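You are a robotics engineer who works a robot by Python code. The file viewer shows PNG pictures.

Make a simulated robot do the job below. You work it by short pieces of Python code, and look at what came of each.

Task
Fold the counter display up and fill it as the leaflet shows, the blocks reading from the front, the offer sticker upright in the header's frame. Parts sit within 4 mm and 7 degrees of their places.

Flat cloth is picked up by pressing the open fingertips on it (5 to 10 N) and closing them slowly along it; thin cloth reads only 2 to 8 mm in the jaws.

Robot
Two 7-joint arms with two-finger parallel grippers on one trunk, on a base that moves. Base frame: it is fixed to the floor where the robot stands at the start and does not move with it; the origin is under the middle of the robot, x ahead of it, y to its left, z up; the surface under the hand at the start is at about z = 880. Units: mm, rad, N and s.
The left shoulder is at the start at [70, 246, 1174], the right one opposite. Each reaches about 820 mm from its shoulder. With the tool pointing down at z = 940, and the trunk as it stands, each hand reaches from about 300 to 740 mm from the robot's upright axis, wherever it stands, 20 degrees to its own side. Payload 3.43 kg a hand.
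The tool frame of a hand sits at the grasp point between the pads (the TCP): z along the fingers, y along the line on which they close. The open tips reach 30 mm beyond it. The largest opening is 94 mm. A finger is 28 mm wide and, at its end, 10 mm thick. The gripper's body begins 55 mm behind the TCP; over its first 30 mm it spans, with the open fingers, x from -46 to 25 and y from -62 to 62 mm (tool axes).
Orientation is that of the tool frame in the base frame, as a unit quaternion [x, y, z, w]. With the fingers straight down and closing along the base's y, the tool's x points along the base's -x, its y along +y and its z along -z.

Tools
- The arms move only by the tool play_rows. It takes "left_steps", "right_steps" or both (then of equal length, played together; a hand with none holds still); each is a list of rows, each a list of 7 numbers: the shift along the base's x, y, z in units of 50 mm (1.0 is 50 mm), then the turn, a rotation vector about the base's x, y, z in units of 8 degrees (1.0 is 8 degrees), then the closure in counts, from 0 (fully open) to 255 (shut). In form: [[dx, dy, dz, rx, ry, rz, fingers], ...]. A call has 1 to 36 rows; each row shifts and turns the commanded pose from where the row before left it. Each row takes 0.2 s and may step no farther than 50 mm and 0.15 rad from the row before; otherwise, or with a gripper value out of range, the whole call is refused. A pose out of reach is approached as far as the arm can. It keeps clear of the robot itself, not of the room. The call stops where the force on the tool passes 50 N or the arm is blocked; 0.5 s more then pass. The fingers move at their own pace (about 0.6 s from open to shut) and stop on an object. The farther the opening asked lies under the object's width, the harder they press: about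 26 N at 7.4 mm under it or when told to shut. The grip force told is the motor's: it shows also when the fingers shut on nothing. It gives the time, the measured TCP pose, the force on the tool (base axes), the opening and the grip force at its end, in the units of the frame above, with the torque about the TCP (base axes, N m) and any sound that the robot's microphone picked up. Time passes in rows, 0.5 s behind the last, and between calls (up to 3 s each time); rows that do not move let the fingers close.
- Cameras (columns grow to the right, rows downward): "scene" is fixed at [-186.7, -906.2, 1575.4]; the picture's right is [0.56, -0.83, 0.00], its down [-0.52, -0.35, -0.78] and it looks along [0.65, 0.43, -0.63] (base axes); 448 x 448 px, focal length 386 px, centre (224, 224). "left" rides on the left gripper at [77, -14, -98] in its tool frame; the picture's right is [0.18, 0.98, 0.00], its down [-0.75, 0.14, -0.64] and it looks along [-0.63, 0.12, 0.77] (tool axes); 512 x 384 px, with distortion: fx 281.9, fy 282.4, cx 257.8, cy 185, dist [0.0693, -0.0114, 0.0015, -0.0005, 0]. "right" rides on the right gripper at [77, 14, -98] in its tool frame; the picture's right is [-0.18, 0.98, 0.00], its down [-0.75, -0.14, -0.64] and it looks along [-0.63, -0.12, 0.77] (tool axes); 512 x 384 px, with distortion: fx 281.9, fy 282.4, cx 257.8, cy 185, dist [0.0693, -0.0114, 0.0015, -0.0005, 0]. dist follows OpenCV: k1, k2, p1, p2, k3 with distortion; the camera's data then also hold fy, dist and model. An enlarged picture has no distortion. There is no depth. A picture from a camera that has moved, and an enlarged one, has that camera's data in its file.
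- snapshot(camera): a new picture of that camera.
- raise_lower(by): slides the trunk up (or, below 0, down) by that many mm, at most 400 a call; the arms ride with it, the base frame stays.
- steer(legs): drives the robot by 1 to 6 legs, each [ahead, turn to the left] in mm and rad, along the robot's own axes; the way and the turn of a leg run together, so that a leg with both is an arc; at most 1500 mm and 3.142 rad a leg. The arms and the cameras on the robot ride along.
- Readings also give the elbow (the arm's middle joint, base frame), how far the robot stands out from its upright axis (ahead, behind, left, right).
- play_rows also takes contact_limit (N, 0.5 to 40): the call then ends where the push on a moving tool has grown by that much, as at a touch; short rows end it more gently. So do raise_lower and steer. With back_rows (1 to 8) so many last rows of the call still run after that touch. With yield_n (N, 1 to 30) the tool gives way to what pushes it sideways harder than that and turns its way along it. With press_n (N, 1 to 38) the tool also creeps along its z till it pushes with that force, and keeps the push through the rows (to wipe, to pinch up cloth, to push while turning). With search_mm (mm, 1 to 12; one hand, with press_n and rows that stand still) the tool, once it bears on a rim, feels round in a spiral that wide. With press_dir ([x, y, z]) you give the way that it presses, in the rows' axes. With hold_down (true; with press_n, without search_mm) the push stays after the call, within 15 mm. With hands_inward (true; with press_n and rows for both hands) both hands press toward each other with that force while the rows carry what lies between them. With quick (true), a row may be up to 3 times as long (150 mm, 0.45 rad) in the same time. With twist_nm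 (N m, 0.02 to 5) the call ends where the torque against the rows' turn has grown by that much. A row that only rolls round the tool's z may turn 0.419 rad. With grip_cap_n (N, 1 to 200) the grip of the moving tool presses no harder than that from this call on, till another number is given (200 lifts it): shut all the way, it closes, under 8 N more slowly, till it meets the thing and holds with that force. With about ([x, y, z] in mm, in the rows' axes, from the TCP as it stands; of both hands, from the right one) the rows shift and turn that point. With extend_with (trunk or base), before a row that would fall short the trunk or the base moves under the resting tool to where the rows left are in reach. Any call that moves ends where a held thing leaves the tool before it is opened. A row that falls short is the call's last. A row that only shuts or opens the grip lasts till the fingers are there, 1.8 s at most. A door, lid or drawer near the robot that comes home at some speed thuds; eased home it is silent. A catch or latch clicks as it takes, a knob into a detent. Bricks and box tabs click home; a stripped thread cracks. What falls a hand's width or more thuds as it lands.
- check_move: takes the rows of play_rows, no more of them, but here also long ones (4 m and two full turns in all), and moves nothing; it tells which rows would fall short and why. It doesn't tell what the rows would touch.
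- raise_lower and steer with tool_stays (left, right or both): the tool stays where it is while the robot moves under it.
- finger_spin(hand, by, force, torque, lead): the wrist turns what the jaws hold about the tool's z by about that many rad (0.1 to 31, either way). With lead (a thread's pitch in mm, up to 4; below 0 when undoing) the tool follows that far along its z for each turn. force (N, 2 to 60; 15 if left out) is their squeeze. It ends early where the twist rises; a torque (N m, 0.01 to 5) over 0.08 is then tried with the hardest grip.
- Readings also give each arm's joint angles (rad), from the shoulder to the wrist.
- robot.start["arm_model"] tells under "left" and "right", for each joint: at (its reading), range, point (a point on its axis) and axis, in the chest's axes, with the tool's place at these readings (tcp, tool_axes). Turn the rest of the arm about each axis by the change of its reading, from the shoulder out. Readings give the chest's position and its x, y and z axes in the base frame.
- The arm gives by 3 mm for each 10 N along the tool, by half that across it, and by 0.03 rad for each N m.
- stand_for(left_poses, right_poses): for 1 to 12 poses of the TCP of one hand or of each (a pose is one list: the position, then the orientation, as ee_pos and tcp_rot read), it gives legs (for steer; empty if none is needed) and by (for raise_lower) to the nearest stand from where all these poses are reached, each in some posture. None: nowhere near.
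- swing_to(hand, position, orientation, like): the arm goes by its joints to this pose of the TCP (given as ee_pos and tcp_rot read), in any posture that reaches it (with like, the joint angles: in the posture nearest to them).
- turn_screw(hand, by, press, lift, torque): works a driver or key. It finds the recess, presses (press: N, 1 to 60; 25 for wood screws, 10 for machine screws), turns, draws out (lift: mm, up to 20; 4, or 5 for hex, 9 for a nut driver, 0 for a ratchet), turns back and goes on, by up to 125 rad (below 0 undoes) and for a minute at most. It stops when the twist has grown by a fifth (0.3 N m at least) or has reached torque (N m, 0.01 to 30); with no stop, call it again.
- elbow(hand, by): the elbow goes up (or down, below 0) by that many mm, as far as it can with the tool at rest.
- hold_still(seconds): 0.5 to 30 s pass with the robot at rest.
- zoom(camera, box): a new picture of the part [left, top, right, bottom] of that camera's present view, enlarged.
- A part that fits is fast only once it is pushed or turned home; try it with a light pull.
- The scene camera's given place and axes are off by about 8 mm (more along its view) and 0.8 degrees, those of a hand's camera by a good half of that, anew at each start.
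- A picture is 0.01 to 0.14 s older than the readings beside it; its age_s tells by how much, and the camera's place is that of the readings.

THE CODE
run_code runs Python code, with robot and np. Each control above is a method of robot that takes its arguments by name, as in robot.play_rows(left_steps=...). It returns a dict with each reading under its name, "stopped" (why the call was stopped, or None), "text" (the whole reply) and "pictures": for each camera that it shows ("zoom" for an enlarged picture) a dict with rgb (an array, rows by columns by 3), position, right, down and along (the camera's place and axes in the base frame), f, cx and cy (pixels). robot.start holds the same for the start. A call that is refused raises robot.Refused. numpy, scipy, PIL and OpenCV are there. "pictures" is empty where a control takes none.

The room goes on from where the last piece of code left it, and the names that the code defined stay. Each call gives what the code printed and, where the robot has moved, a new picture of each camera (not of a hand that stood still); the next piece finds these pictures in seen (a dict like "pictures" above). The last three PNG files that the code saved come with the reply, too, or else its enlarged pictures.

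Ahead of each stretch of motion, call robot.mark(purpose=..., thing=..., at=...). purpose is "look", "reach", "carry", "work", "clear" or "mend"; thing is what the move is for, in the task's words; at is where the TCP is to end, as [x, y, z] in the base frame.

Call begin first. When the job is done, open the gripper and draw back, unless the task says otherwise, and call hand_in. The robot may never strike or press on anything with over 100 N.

Request:
begin()

```text
The code runs in /workdir/runs/start0.
time_s: 0.0
left_ee_pos: [521.0, -18.0, 1145.2]
left_tcp_rot: [0.0, 1.0, 0.0, 0.0]
left_wrist_force: [0.4, 0.2, -0.2]
left_wrist_torque: [0.01, 0.0, -0.02]
left_opening: 93.9
left_gripper_force: 0.0
left_joint angles: [2.491, -0.138, 0.67, 1.213, 0.169, -1.593, 1.169]
left_elbow: [261.4, 188.5, 1387.0]
right_ee_pos: [272.2, -422.1, 1191.6]
right_tcp_rot: [-0.001, 1.0, 0.001, 0.001]
right_wrist_force: [-0.6, -0.7, 0.3]
right_wrist_torque: [-0.01, -0.01, -0.02]
right_opening: 93.9
right_gripper_force: 0.0
right_joint angles: [1.21, 1.969, 2.56, 2.197, 0.059, -2.639, 1.51]
right_elbow: [-13.3, -520.4, 1230.2]
trunk travel left (down, up): [-754.0, 86.0]
robot x, y, heading: [0.9, 0.3, 0.002]
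stands out: [578.0, 272.0, 309.0, 593.0]
chest position: [0.4, 0.3, 1174.2]
chest axes: [[1.0, 0.0, -0.0001], [0.0, 1.0, 0.0002], [0.0001, -0.0002, 1.0]]
at 0 s; pictures: scene, right, left
```

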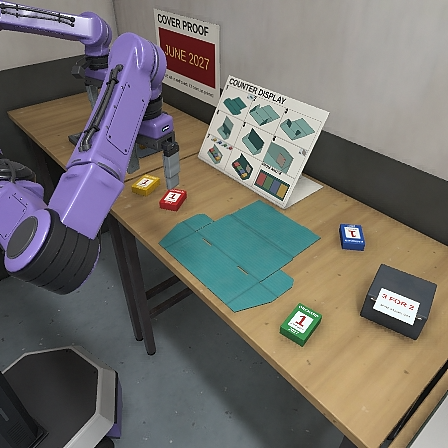

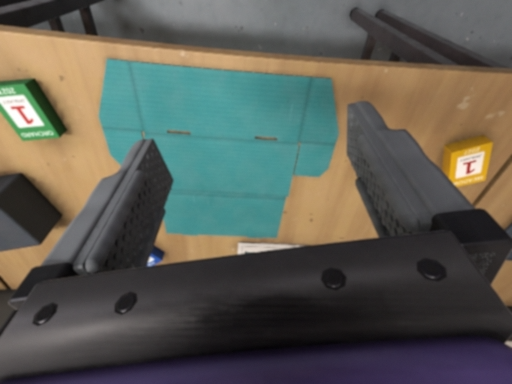

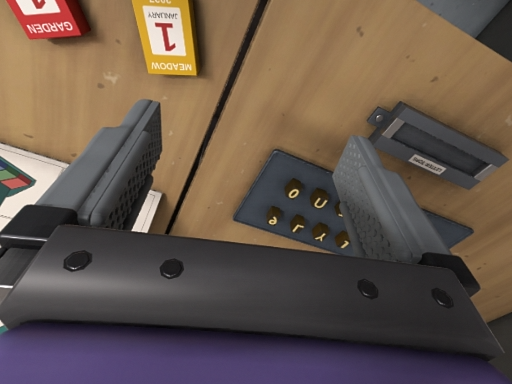

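```python
from PIL import Image
import cv2
def save(p,name):
    Image.fromarray(np.asarray(p['rgb']).astype(np.uint8)).save(name)
z=robot.zoom(camera='scene',box=[195,70,335,210])
print(z.keys()); p=z['pictures']['zoom']; print(p['rgb'].shape, {k:v for k,v in p.items() if k!='rgb'})
save(p,'z1.png')
z=robot.zoom(camera='scene',box=[150,180,330,330]); save(z['pictures']['zoom'],'z2.png')
print(robot.start.keys())
for c,p in robot.start['pictures'].items(): print(c,{k:v for k,v in p.items() if k!='rgb'})
```

```text
dict_keys(['stopped', 'text', '3.20 times; it has an f, cx and cy of its own', 'pictures'])
(448, 448, 3) {'position': array([-186.7, -906.2, 1575.4]), 'right': array([ 0.5556, -0.8315,  0.    ]), 'down': array([-0.5221, -0.3489, -0.7783]), 'along': array([ 0.6471,  0.4324, -0.6279]), 'f': 1236.8, 'cx': 92.8, 'cy': 492.8, 'age_s': 0.029}
dict_keys(['stopped', 'text', 'time_s', 'left_ee_pos', 'left_tcp_rot', 'left_wrist_force', 'left_wrist_torque', 'left_opening', 'left_gripper_force', 'left_joint angles', 'left_elbow', 'right_ee_pos', 'right_tcp_rot', 'right_wrist_force', 'right_wrist_torque', 'right_opening', 'right_gripper_force', 'right_joint angles', 'right_elbow', 'trunk travel left (down, up)', 'robot x, y, heading', 'stands out', 'chest position', 'chest axes', 'pictures', 'arm_model'])
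scene {'position': array([-186.7, -906.2, 1575.4]), 'right': array([ 0.5556, -0.8315,  0.    ]), 'down': array([-0.5221, -0.3489, -0.7783]), 'along': array([ 0.6471,  0.4324, -0.6279]), 'f': 386.5, 'cx': 224.0, 'cy': 224.0, 'age_s': 0.029}
right {'position': array([ 193.5, -409.5, 1287.8]), 'right': array([0.1819, 0.9833, 0.0012]), 'down': array([ 0.7541, -0.1402,  0.6417]), 'along': array([ 0.6311, -0.1158, -0.767 ]), 'f': 281.9, 'cx': 257.8, 'cy': 185.0, 'fy': 282.4, 'dist': array([ 0.0693, -0.0114,  0.0015, -0.0005,  0.    ]), 'model': 'radial', 'age_s': 0.044}
left {'position': array([ 444.1,  -32. , 1244.8]), 'right': array([-0.1829,  0.9831,  0.0015]), 'down': array([0.7534, 0.1393, 0.6426]), 'along': array([ 0.6316,  0.1187, -0.7662]), 'f': 281.9, 'cx': 257.8, 'cy': 185.0, 'fy': 282.4, 'dist': array([ 0.0693, -0.0114,  0.0015, -0.0005,  0.    ]), 'model': 'radial', 'age_s': 0.046}
at 0 s; pictures: z1.png, z2.png
```

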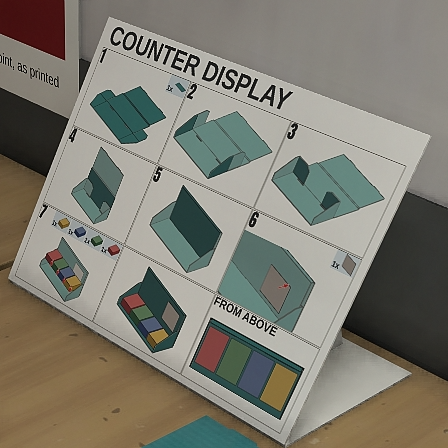

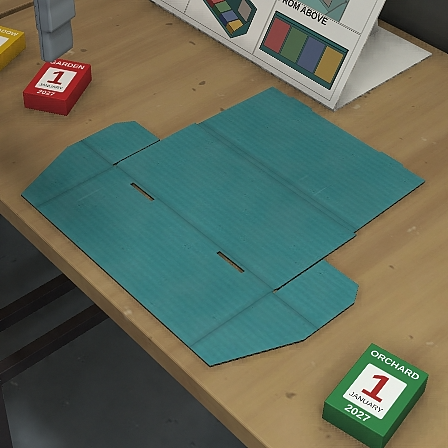

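```python
def zs(cam,box,name=None,scale=2):
    z=robot.zoom(camera=cam,box=list(box)); p=z['pictures']['zoom']
    if name:
        im=Image.fromarray(np.asarray(p['rgb']).astype(np.uint8))
        im=im.resize((im.width*scale,im.height*scale),Image.BICUBIC); im.save(name)
    return p
zs('scene',[215,85,275,145],'a.png')
zs('scene',[260,100,320,160],'b.png')
zs('scene',[200,115,260,175],'c.png')
```

```text
at 0 s; pictures: a.png, b.png, c.png
```

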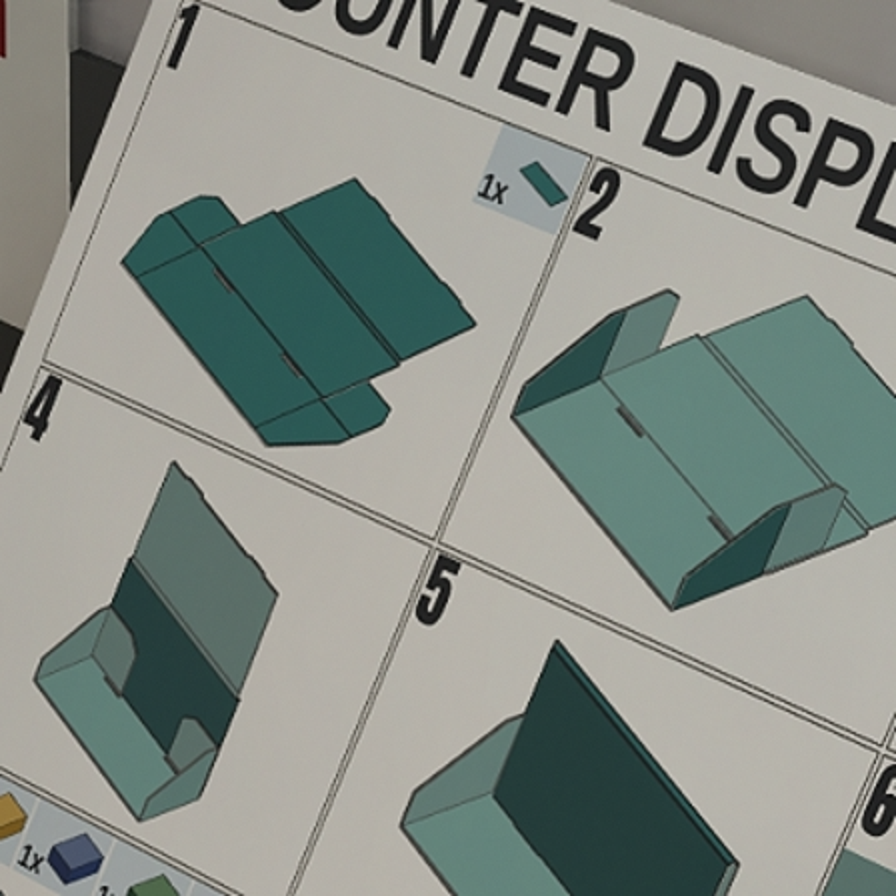

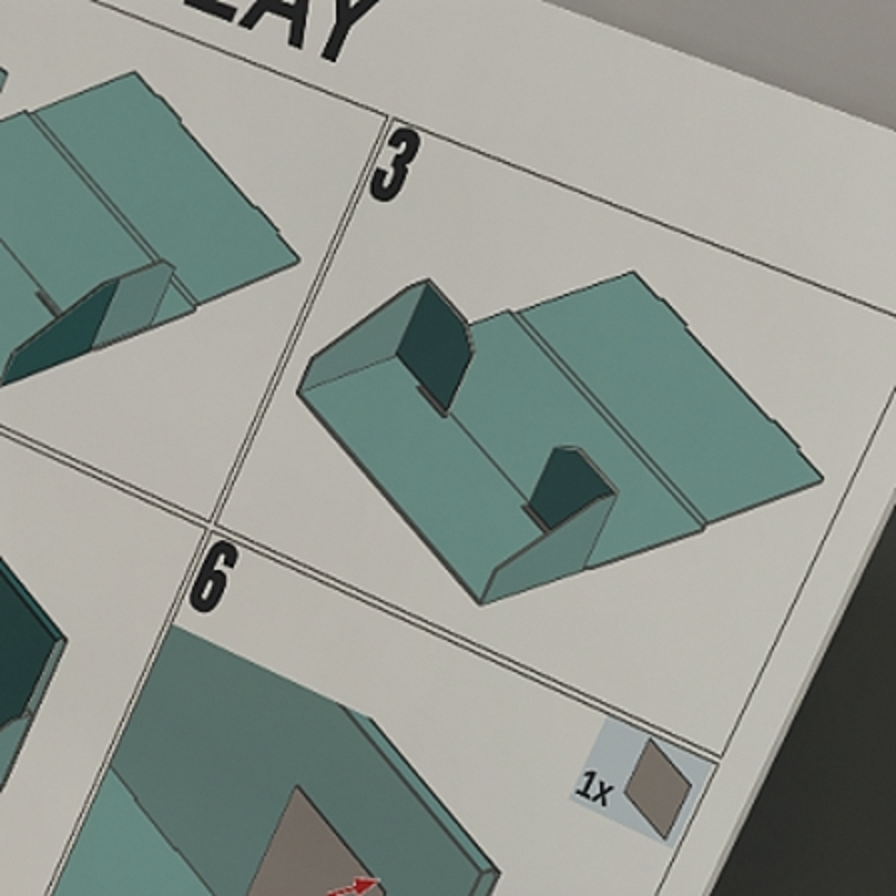

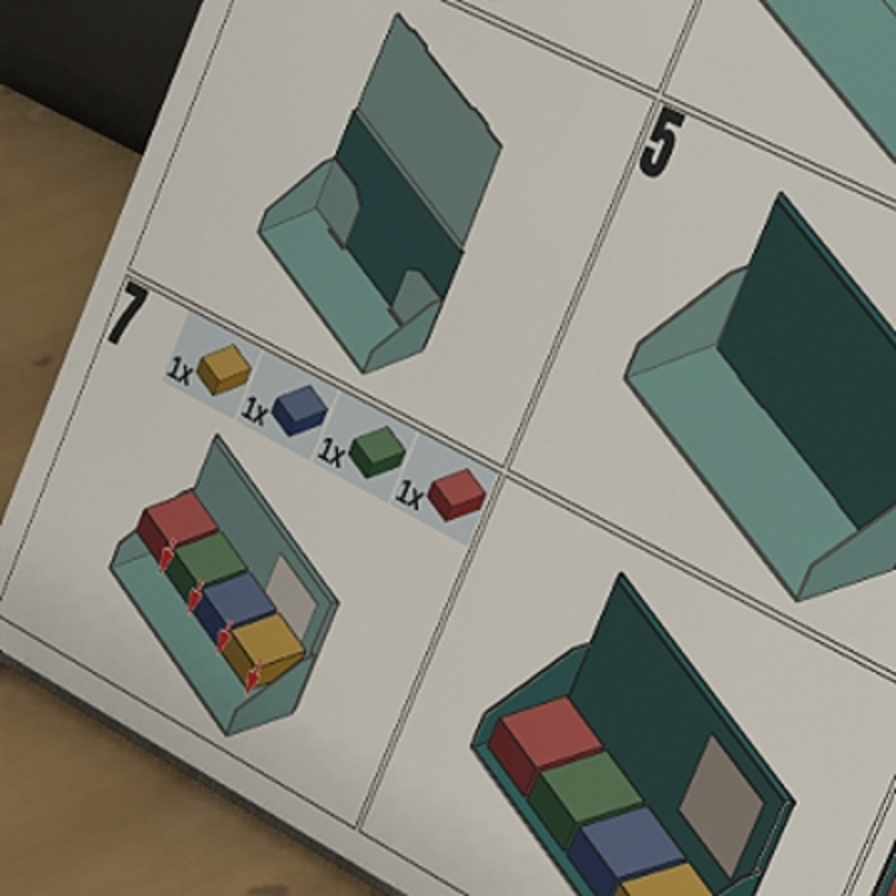

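```python
zs('scene',[240,125,305,190],'a.png')
zs('scene',[222,145,292,215],'b.png')
zs('scene',[350,255,445,350],'c.png')
```

```text
at 0 s; pictures: a.png, b.png, c.png
```

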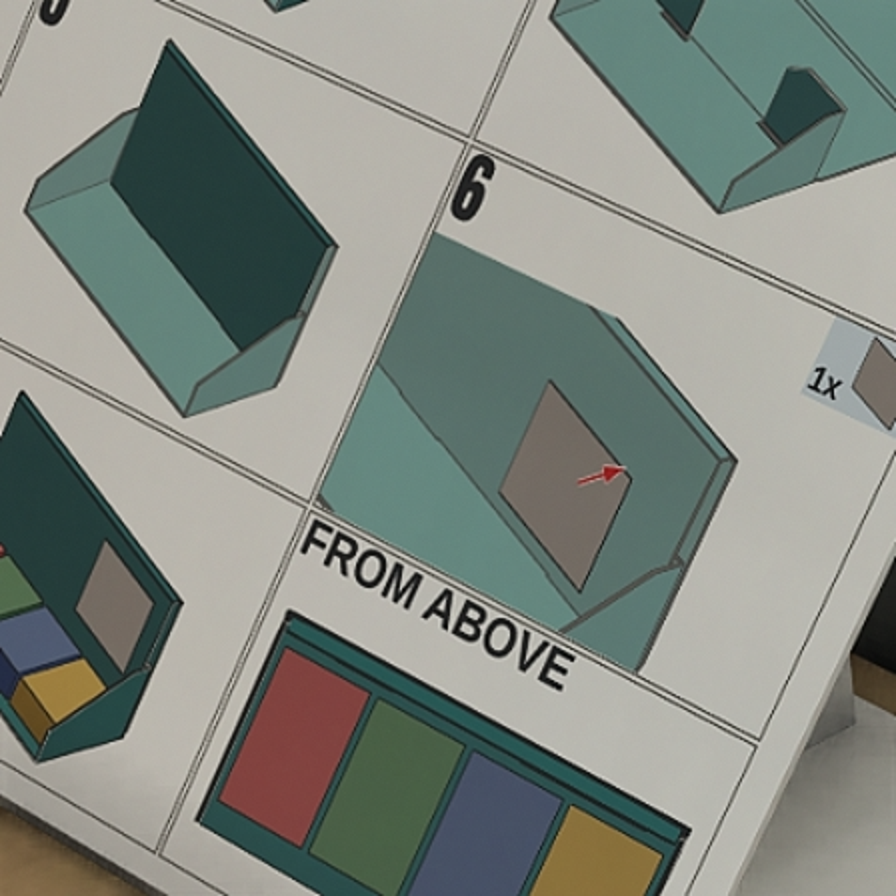

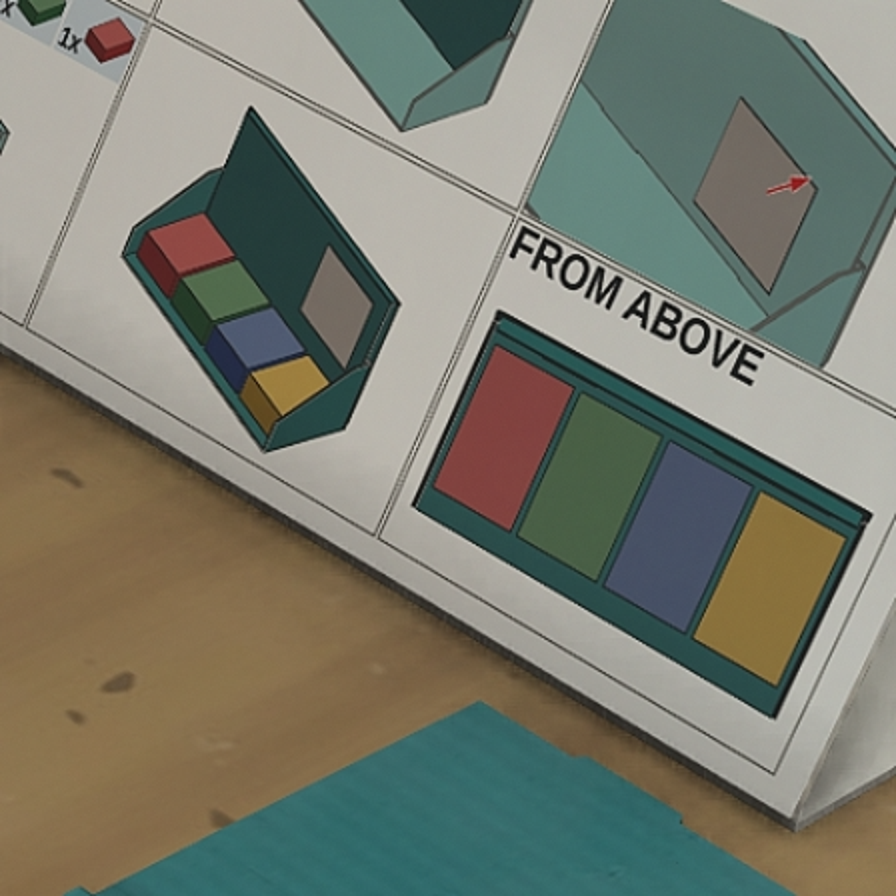

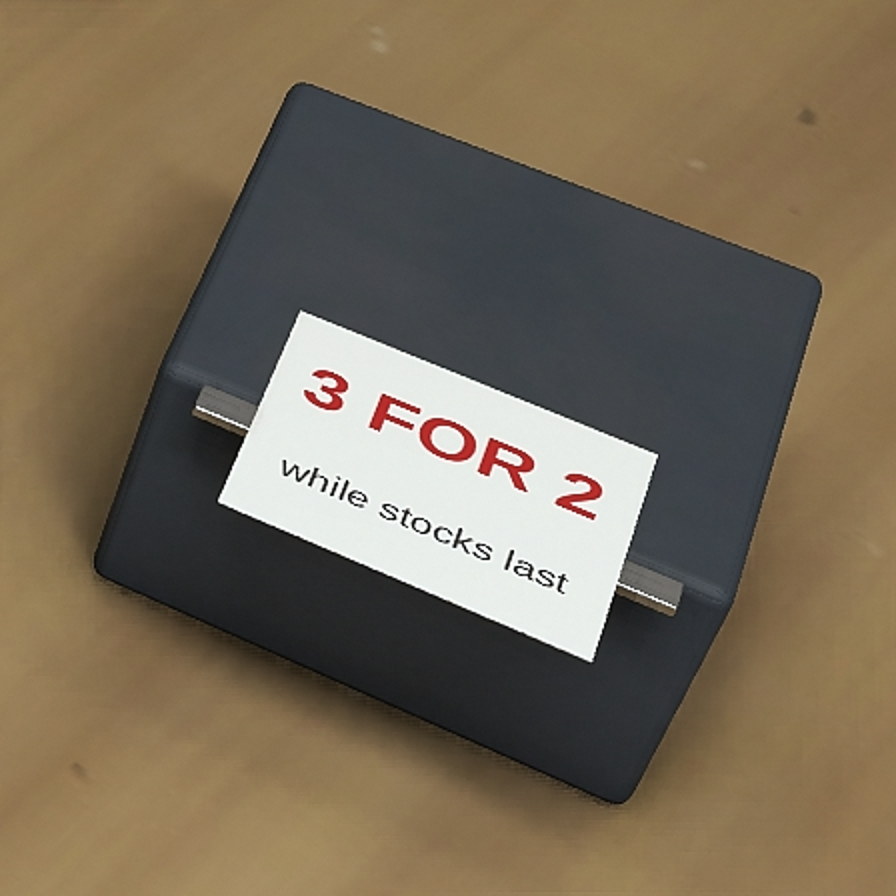

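```python
pr=zs('right',[90,45,230,150],'a.png'); print({k:v for k,v in pr.items() if k!='rgb'},pr['rgb'].shape)
pr2=zs('right',[215,55,355,160],'b.png')
pr3=zs('right',[140,120,340,270],'c.png')
```

```text
{'position': array([ 193.5, -409.5, 1287.8]), 'right': array([0.1819, 0.9833, 0.0012]), 'down': array([ 0.7541, -0.1402,  0.6417]), 'along': array([ 0.6311, -0.1158, -0.767 ]), 'f': 1046.4, 'cx': 611.0, 'cy': 511.3, 'age_s': 0.044} (384, 512, 3)
at 0 s; pictures: a.png, b.png, c.png
```

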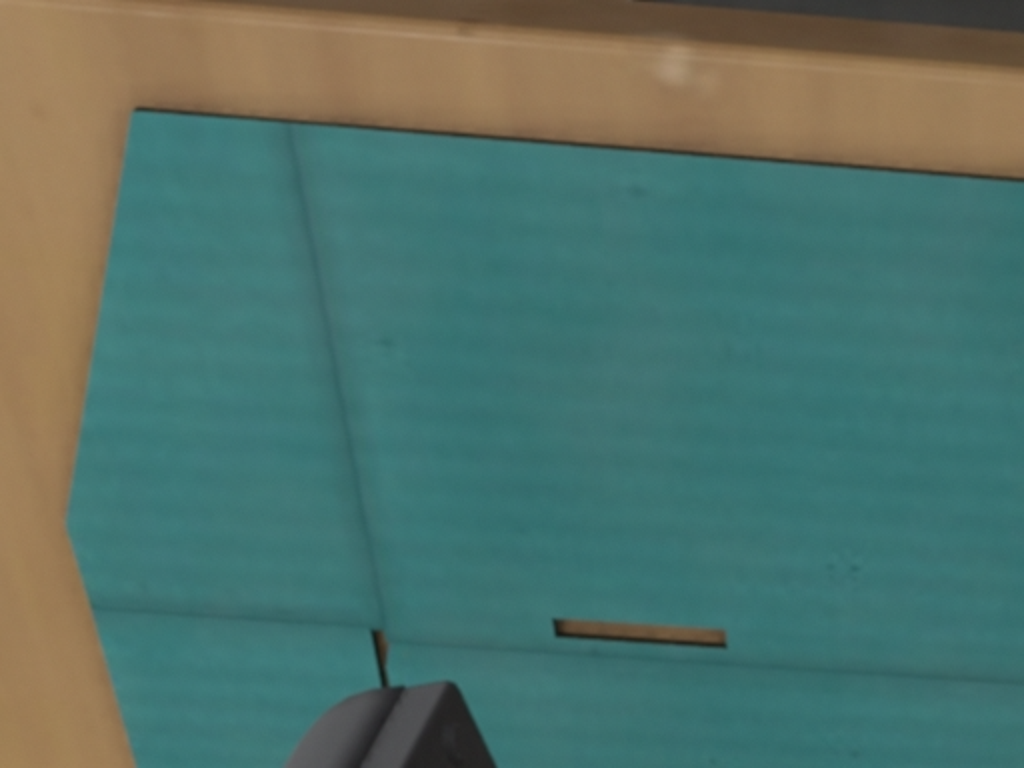

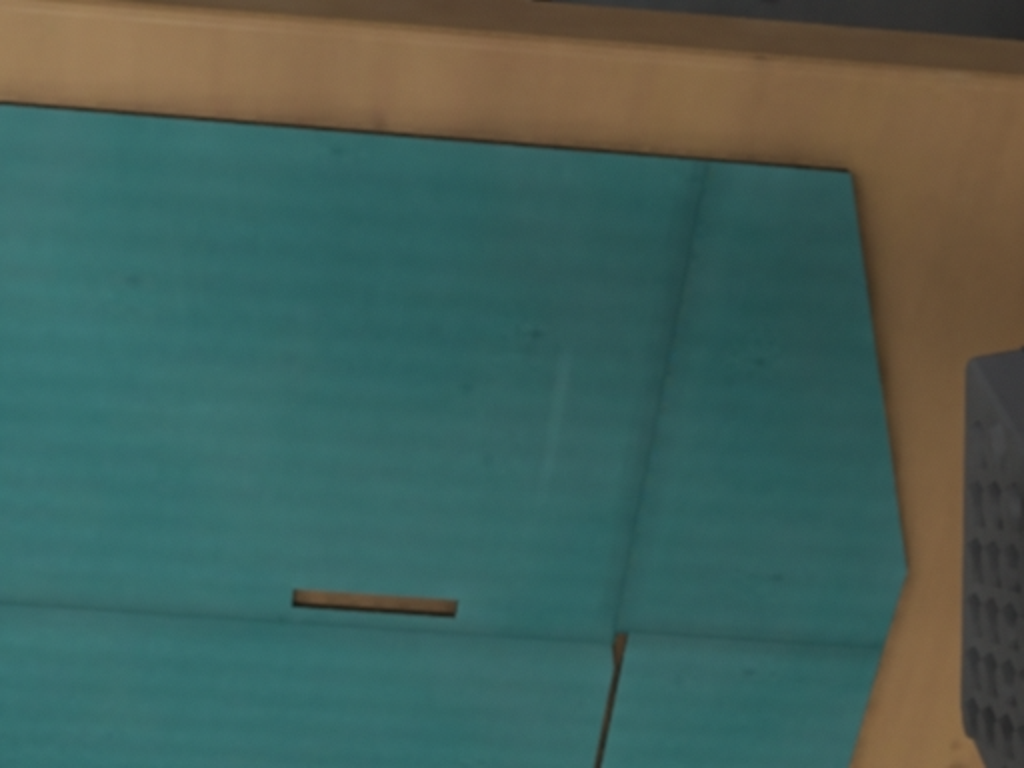

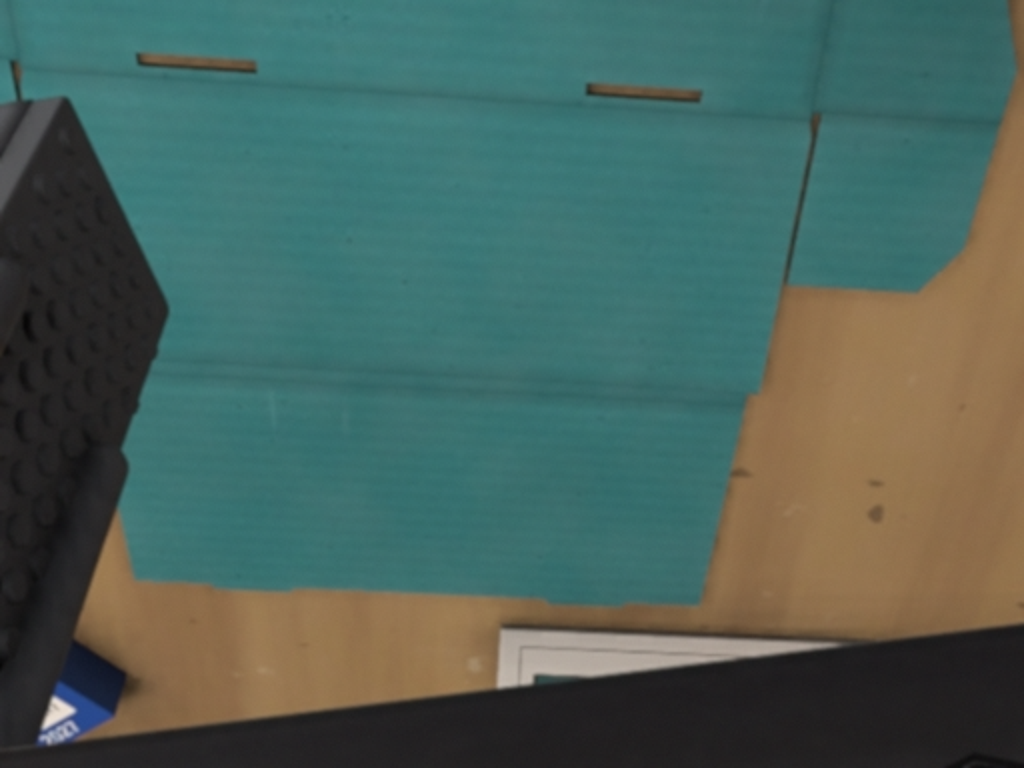

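```python
from scipy.spatial.transform import Rotation as R
from PIL import ImageDraw
def proj(p,P):
    P=np.asarray(P,float); d=P-p['position']
    x=d@p['right']; y=d@p['down']; z=d@p['along']
    x=x/z; y=y/z
    fy=p.get('fy',p['f'])
    if 'dist' in p and p['dist'] is not None:
        k1,k2,p1,p2,k3=p['dist']; r2=x*x+y*y
        c=1+k1*r2+k2*r2*r2+k3*r2**3
        x,y=x*c+2*p1*x*y+p2*(r2+2*x*x), y*c+p1*(r2+2*y*y)+2*p2*x*y
    return np.stack([p['f']*x+p['cx'],fy*y+p['cy']],-1)
def ray(p,u,v):
    fy=p.get('fy',p['f'])
    if 'dist' in p and p['dist'] is not None:
        K=np.array([[p['f'],0,p['cx']],[0,fy,p['cy']],[0,0,1]])
        x,y=cv2.undistortPoints(np.array([[[u,v]]],float),K,np.array(p['dist'],float))[0,0]
    else:
        x=(u-p['cx'])/p['f']; y=(v-p['cy'])/fy
    d=x*p['right']+y*p['down']+p['along']
    return d/np.linalg.norm(d)
def onz(p,u,v,z=880):
    d=ray(p,u,v); t=(z-p['position'][2])/d[2]
    return p['position']+t*d
def tri(obs):
    A=np.zeros((3,3)); b=np.zeros(3)
    for p,u,v in obs:
        d=ray(p,u,v); M=np.eye(3)-np.outer(d,d); A+=M; b+=M@p['position']
    X=np.linalg.solve(A,b)
    return X,[np.round(np.linalg.norm(np.cross(X-p['position'],ray(p,u,v))),1) for p,u,v in obs]
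def ortho(ps,xr,yr,z=880,s=2,name=None,grid=50):
    # up = +x, left=+y
    xs=np.arange(xr[1],xr[0],-1/s); ys=np.arange(yr[1],yr[0],-1/s)
    X,Y=np.meshgrid(xs,ys,indexing='ij'); P=np.stack([X,Y,np.full_like(X,z)],-1)
    out=np.zeros(X.shape+(3,),np.uint8)
    if isinstance(ps,dict): ps=[ps]
    for p in ps:
        uv=proj(p,P).astype(np.float32); rgb=np.asarray(p['rgb']).astype(np.uint8)
        im=cv2.remap(rgb,uv[...,0]-0.5,uv[...,1]-0.5,cv2.INTER_CUBIC)
        m=(uv[...,0]>2)&(uv[...,0]<rgb.shape[1]-2)&(uv[...,1]>2)&(uv[...,1]<rgb.shape[0]-2)&(((P-p['position'])@p['along'])>0)
        out[m]=im[m]
    im=Image.fromarray(out); d=ImageDraw.Draw(im)
    if grid:
        for x in range(int(np.ceil(xr[0]/grid)*grid),int(xr[1])+1,grid):
            for y in range(int(np.ceil(yr[0]/grid)*grid),int(yr[1])+1,grid):
                u=(yr[1]-y)*s; v=(xr[1]-x)*s
                d.line([u-4,v,u+4,v],fill=(255,255,0)); d.line([u,v-4,u,v+4],fill=(255,255,0))
            d.text((2,(xr[1]-x)*s+2),str(x),fill=(255,255,255))
        for y in range(int(np.ceil(yr[0]/grid)*grid),int(yr[1])+1,grid):
            d.text(((yr[1]-y)*s+2,2),str(y),fill=(255,255,255))
    if name: im.save(name)
    return im
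S0=robot.start['pictures']
tiles=[S0['scene']]
for u in range(100,448,87):
    for v in range(130,400,87):
        tiles.append(zs('scene',[u-5,v-5,min(u+92,448),min(v+92,448)]))
ortho(tiles,(200,800),(-950,50),s=1.2,name='a.png')
ortho([S0['right'],pr3,pr,pr2],(200,800),(-950,50),s=1.2,name='b.png')
ortho([S0['left']],(200,800),(-500,400),s=1.2,name='c.png')
```

```text
at 0 s; pictures: a.png, b.png, c.png
```

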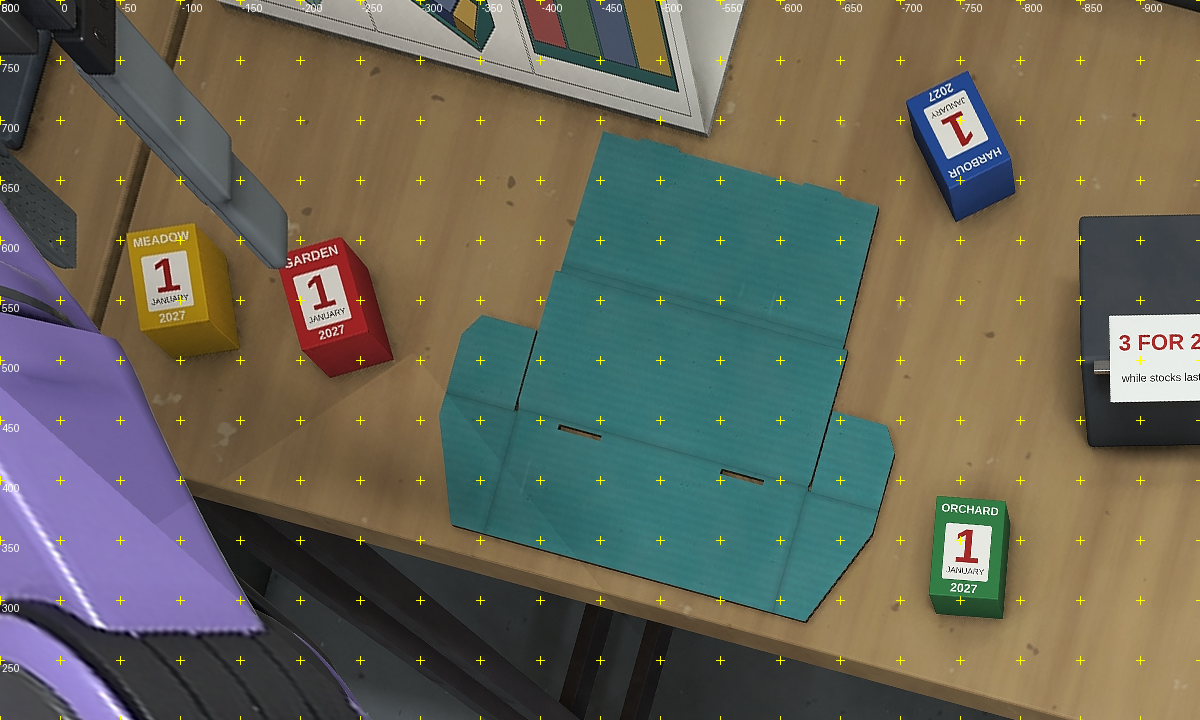

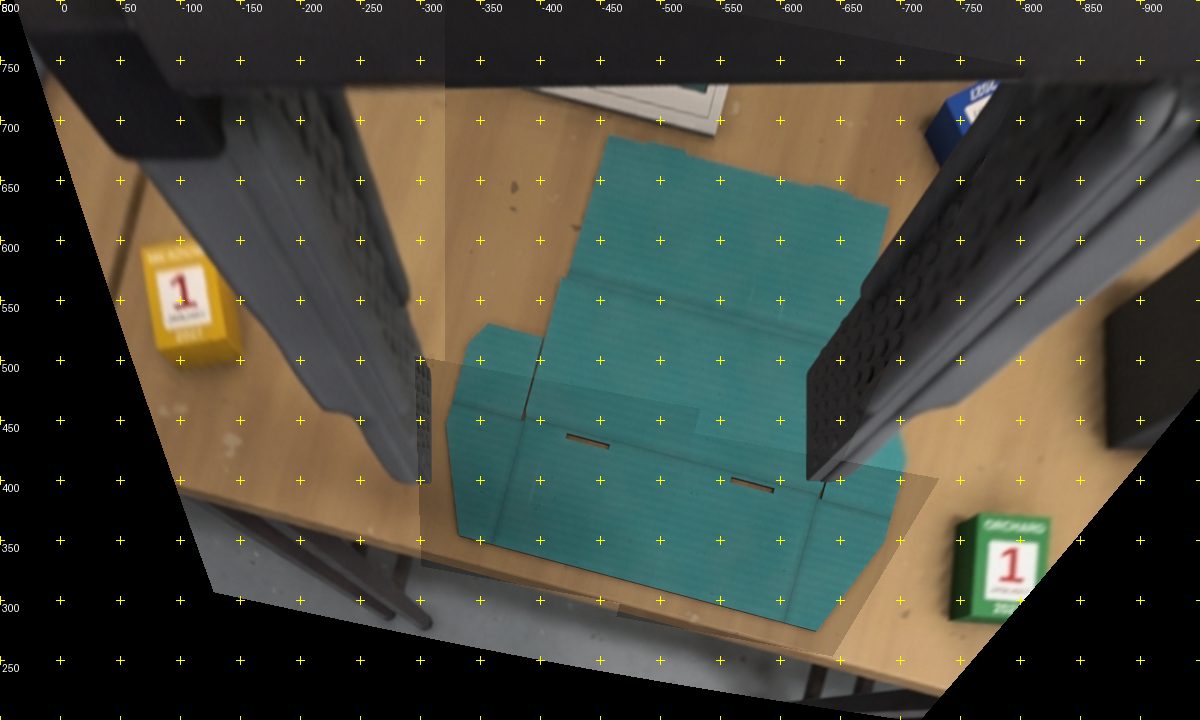

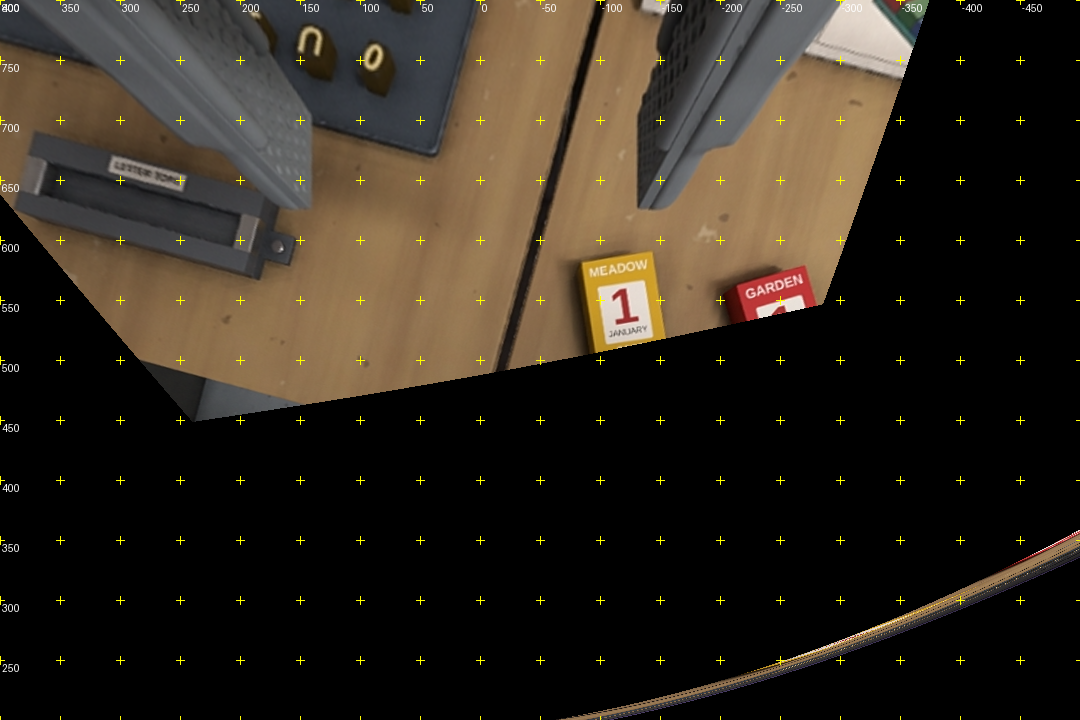

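```python
zs('scene',[120,120,195,195],'a.png')
zs('scene',[225,250,300,325],'b.png')
zs('left',[60,80,220,230],'c.png')
print(robot.start['arm_model']['left'])
```

```text
{'at': [2.49041, -0.13788, 0.66986, 1.21248, 0.16947, -1.59401, 1.16972], 'range': [[-1.15192, 2.96706], [-0.40143, 2.56563], [-2.56563, 2.56563], [0.03491, 2.51327], [-2.86234, 2.86234], [-2.86234, 2.86234], [-3.00197, 3.00197]], 'point': [[69.9, 177.3, 0.0], [69.9, 246.5, 0.0], [122.0, 234.6, 68.5], [260.7, 188.6, 212.1], [351.2, 124.3, 214.8], [520.9, -17.6, 162.0], [521.0, -17.6, 107.0]], 'axis': [[0.0, -1.0, 0.0002], [-0.7954, 0.0001, 0.606], [-0.6003, 0.1372, -0.7879], [0.5591, 0.7765, -0.2907], [-0.7461, 0.6241, 0.232], [-0.7975, -0.3378, 0.4998], [-0.0006, 0.0004, 1.0]], 'slides': [False, False, False, False, False, False, False], 'tcp': [521.0, -17.7, -28.0], 'tool_axes': [[-1.0, 0.0001, -0.0006], [0.0001, 1.0, -0.0004], [0.0006, -0.0004, -1.0]]}
at 0 s; pictures: a.png, b.png, c.png
```

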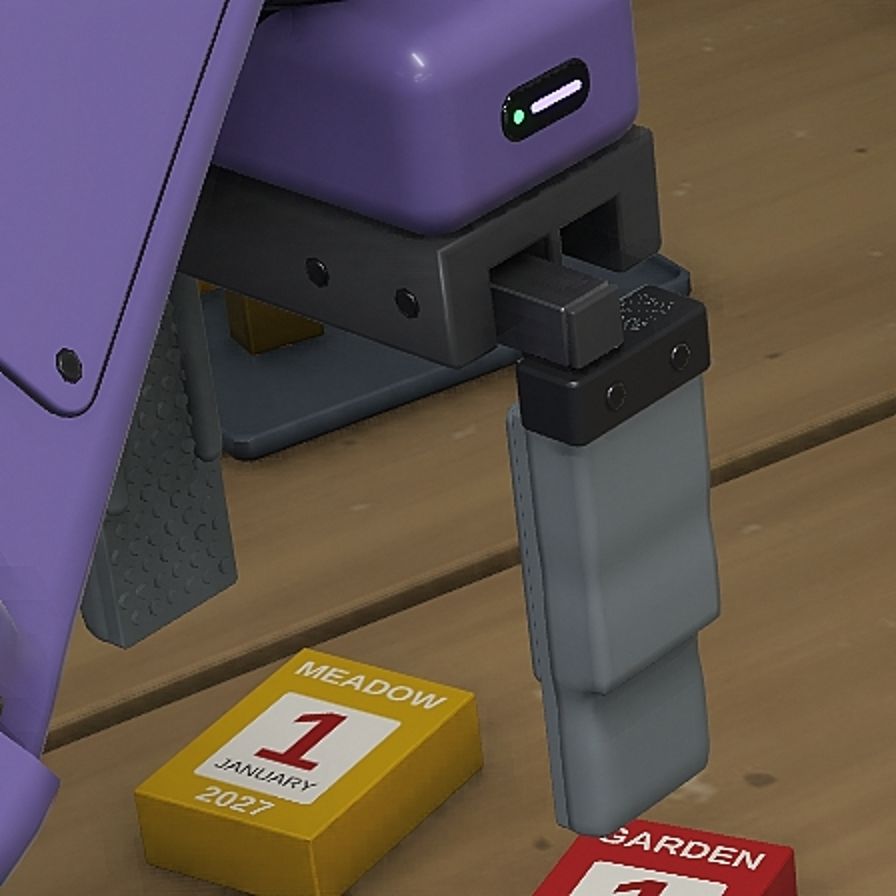

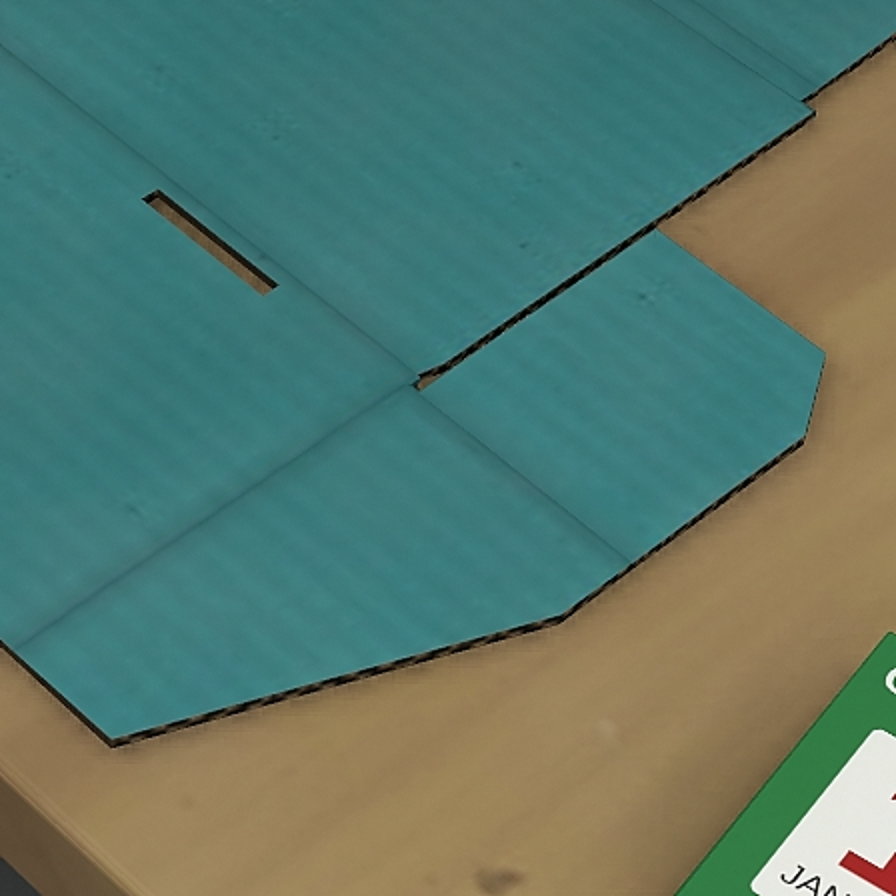

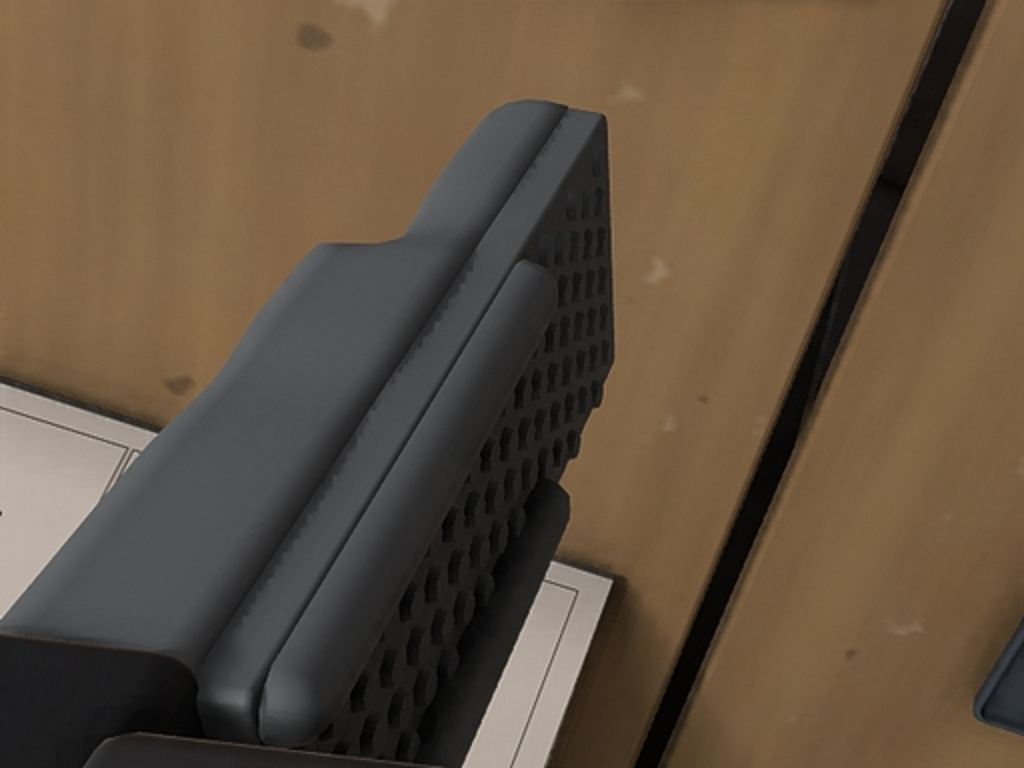

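```python
def plane_img(ps,O,eu,ev,ur,vr,s=2,name=None,grid=20,lab=True):
    # image: up = +eu, left = +ev
    us=np.arange(ur[1],ur[0],-1/s)-0.5/s; vs=np.arange(vr[1],vr[0],-1/s)-0.5/s
    U,V=np.meshgrid(us,vs,indexing='ij'); P=np.asarray(O,float)+U[...,None]*np.asarray(eu)+V[...,None]*np.asarray(ev)
    out=np.zeros(U.shape+(3,),np.uint8)
    if isinstance(ps,dict): ps=[ps]
    for p in ps:
        uv=proj(p,P).astype(np.float32); rgb=np.asarray(p['rgb']).astype(np.uint8)
        im=cv2.remap(rgb,uv[...,0]-0.5,uv[...,1]-0.5,cv2.INTER_CUBIC)
        m=(uv[...,0]>2)&(uv[...,0]<rgb.shape[1]-2)&(uv[...,1]>2)&(uv[...,1]<rgb.shape[0]-2)&(((P-p['position'])@p['along'])>0)
        out[m]=im[m]
    im=Image.fromarray(out); d=ImageDraw.Draw(im)
    if grid:
        for x in range(int(np.ceil(ur[0]/grid)*grid),int(ur[1])+1,grid):
            for y in range(int(np.ceil(vr[0]/grid)*grid),int(vr[1])+1,grid):
                u=(vr[1]-y)*s; v=(ur[1]-x)*s
                d.line([u-2,v,u+2,v],fill=(255,255,0)); d.line([u,v-2,u,v+2],fill=(255,255,0))
            d.text((2,(ur[1]-x)*s+2),str(x),fill=(255,255,255))
        for y in range(int(np.ceil(vr[0]/grid)*grid),int(vr[1])+1,grid):
            d.text(((vr[1]-y)*s+2,2),str(y),fill=(255,255,255))
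    if name: im.save(name)
    return im
# front corners of wings
A1=onz(pr,135/2,110/2,882); A2=onz(pr2,851/2,172/2,882)
C1=onz(pr,288/2,123/2,882); C2=onz(pr2,706/2,162/2,882)
print(A1,A2,C1,C2,np.linalg.norm(C1-C2))
ev=(A2-A1)/np.linalg.norm(A2-A1); eu=np.array([ev[1],-ev[0],0]); O=(C1+C2)/2
print(O,np.degrees(np.arctan2(eu[1],eu[0])))
plane_img([S0['right'],pr3,pr,pr2],O,eu,ev,(-40,380),(-210,210),s=2.5,name='a.png')
t2=[zs('scene',[u,v,u+75,v+75]) for u in (150,205,260) for v in (190,245)]
plane_img([S0['scene']]+t2,O+np.array([7,6,0]),eu,ev,(-40,380),(-210,210),s=2.5,name='b.png')
```

```text
[ 273.99905597 -628.54207139  882.        ] [ 353.3481554  -332.41527033  882.        ] [ 281.30735175 -601.77700486  882.        ] [ 346.26941746 -360.02792699  882.        ] 250.32516180566873
[ 313.78838461 -480.90246592  882.        ] -15.00039033181203
at 0 s; pictures: a.png, b.png
```

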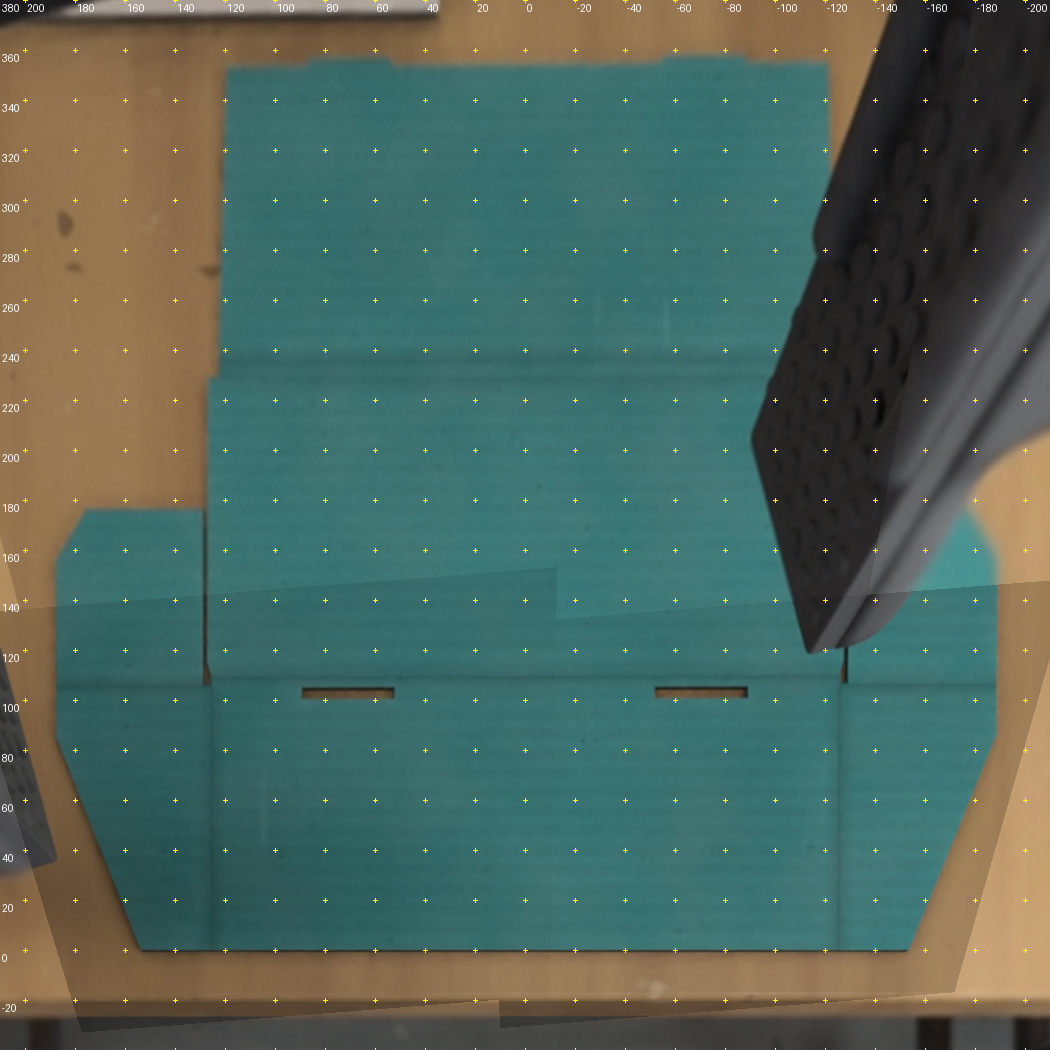

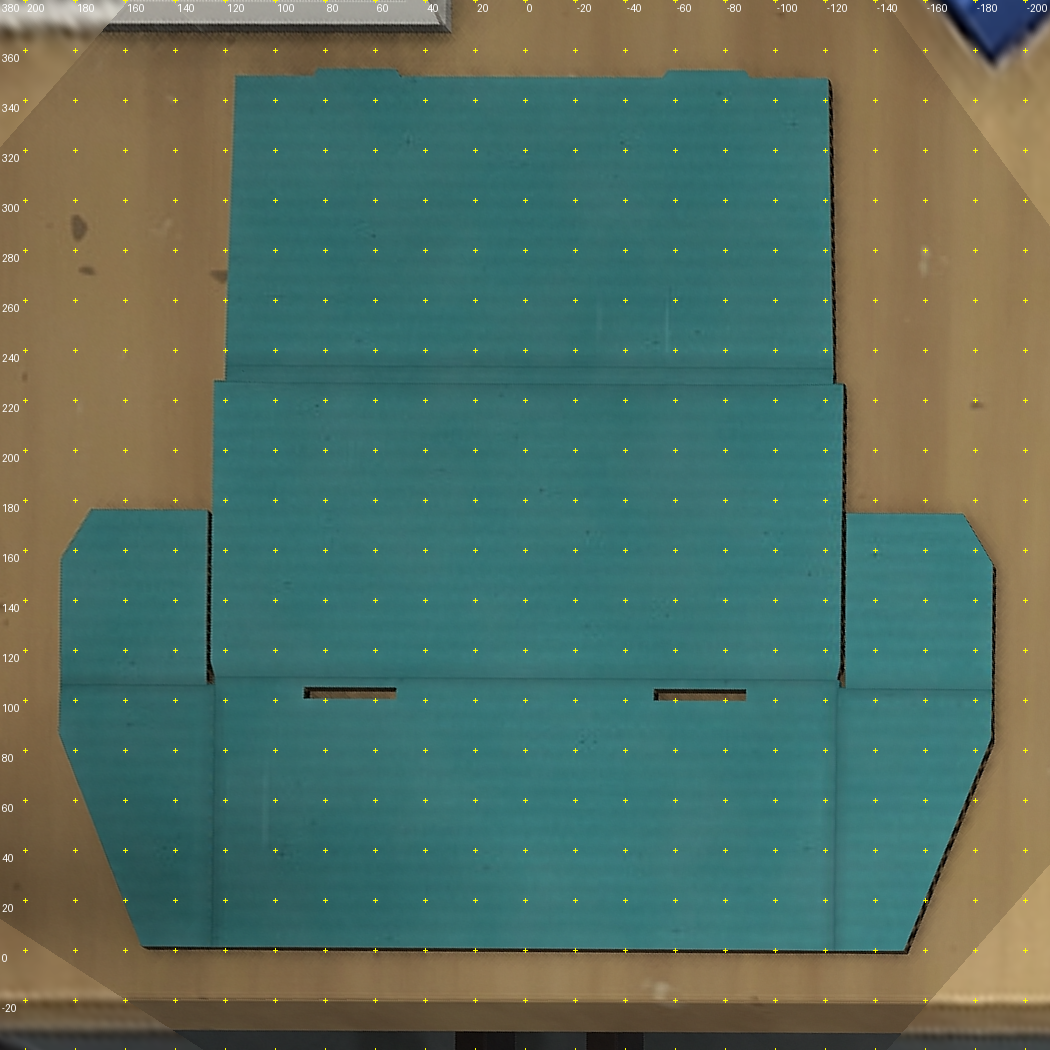

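```python
pl=zs('scene',[195,70,335,210])
# leaflet corners in this zoom
c=np.array([[110,17],[431,136],[285,445],[9,278]],float)
rays=[ray(pl,*q) for q in c]
B1=onz(pl,*c[3],882); B2=onz(pl,*c[2],882); print(B1,B2,np.linalg.norm(B1-B2))
lv=(B1-B2)/np.linalg.norm(B1-B2); lu=np.array([lv[1],-lv[0],0])
# top corners lie in the planes through B1,B2 normal to lv
T=[]
for r,B in ((rays[0],B1),(rays[1],B2)):
    t=((B-pl['position'])@lv)/(r@lv); T.append(pl['position']+t*r)
print(T)
up=(T[0]+T[1]-B1-B2); up-=lv*(up@lv); H=np.linalg.norm(up)/2; up/=np.linalg.norm(up); print(up,H)
tl=[pl]+[zs('scene',[u,v,u+60,v+60]) for u in (195,235,275) for v in (72,112,152)]
plane_img(tl,B2,up,lv,(0,H),(0,np.linalg.norm(B1-B2)),s=3.5,name='a.png',grid=0)
pfa=zs('scene',[248,162,296,210])
plane_img([pl,pfa],B2,up,lv,(5,85),(5,135),s=8,name='b.png',grid=0)
plane_img(tl,B2,up,lv,(5,155),(5,235),s=5,name='c.png',grid=0)
```

```text
[ 798.56733339 -133.14325168  882.        ] [ 687.40804401 -538.90250717  882.        ] 420.7100676589906
[array([ 943.73631846, -172.91284658, 1141.43791472]), array([ 831.62585612, -578.41152462, 1142.85667979])]
[ 0.48181887 -0.13199611  0.86627225] 300.3066273968356
at 0 s; pictures: a.png, b.png, c.png
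```

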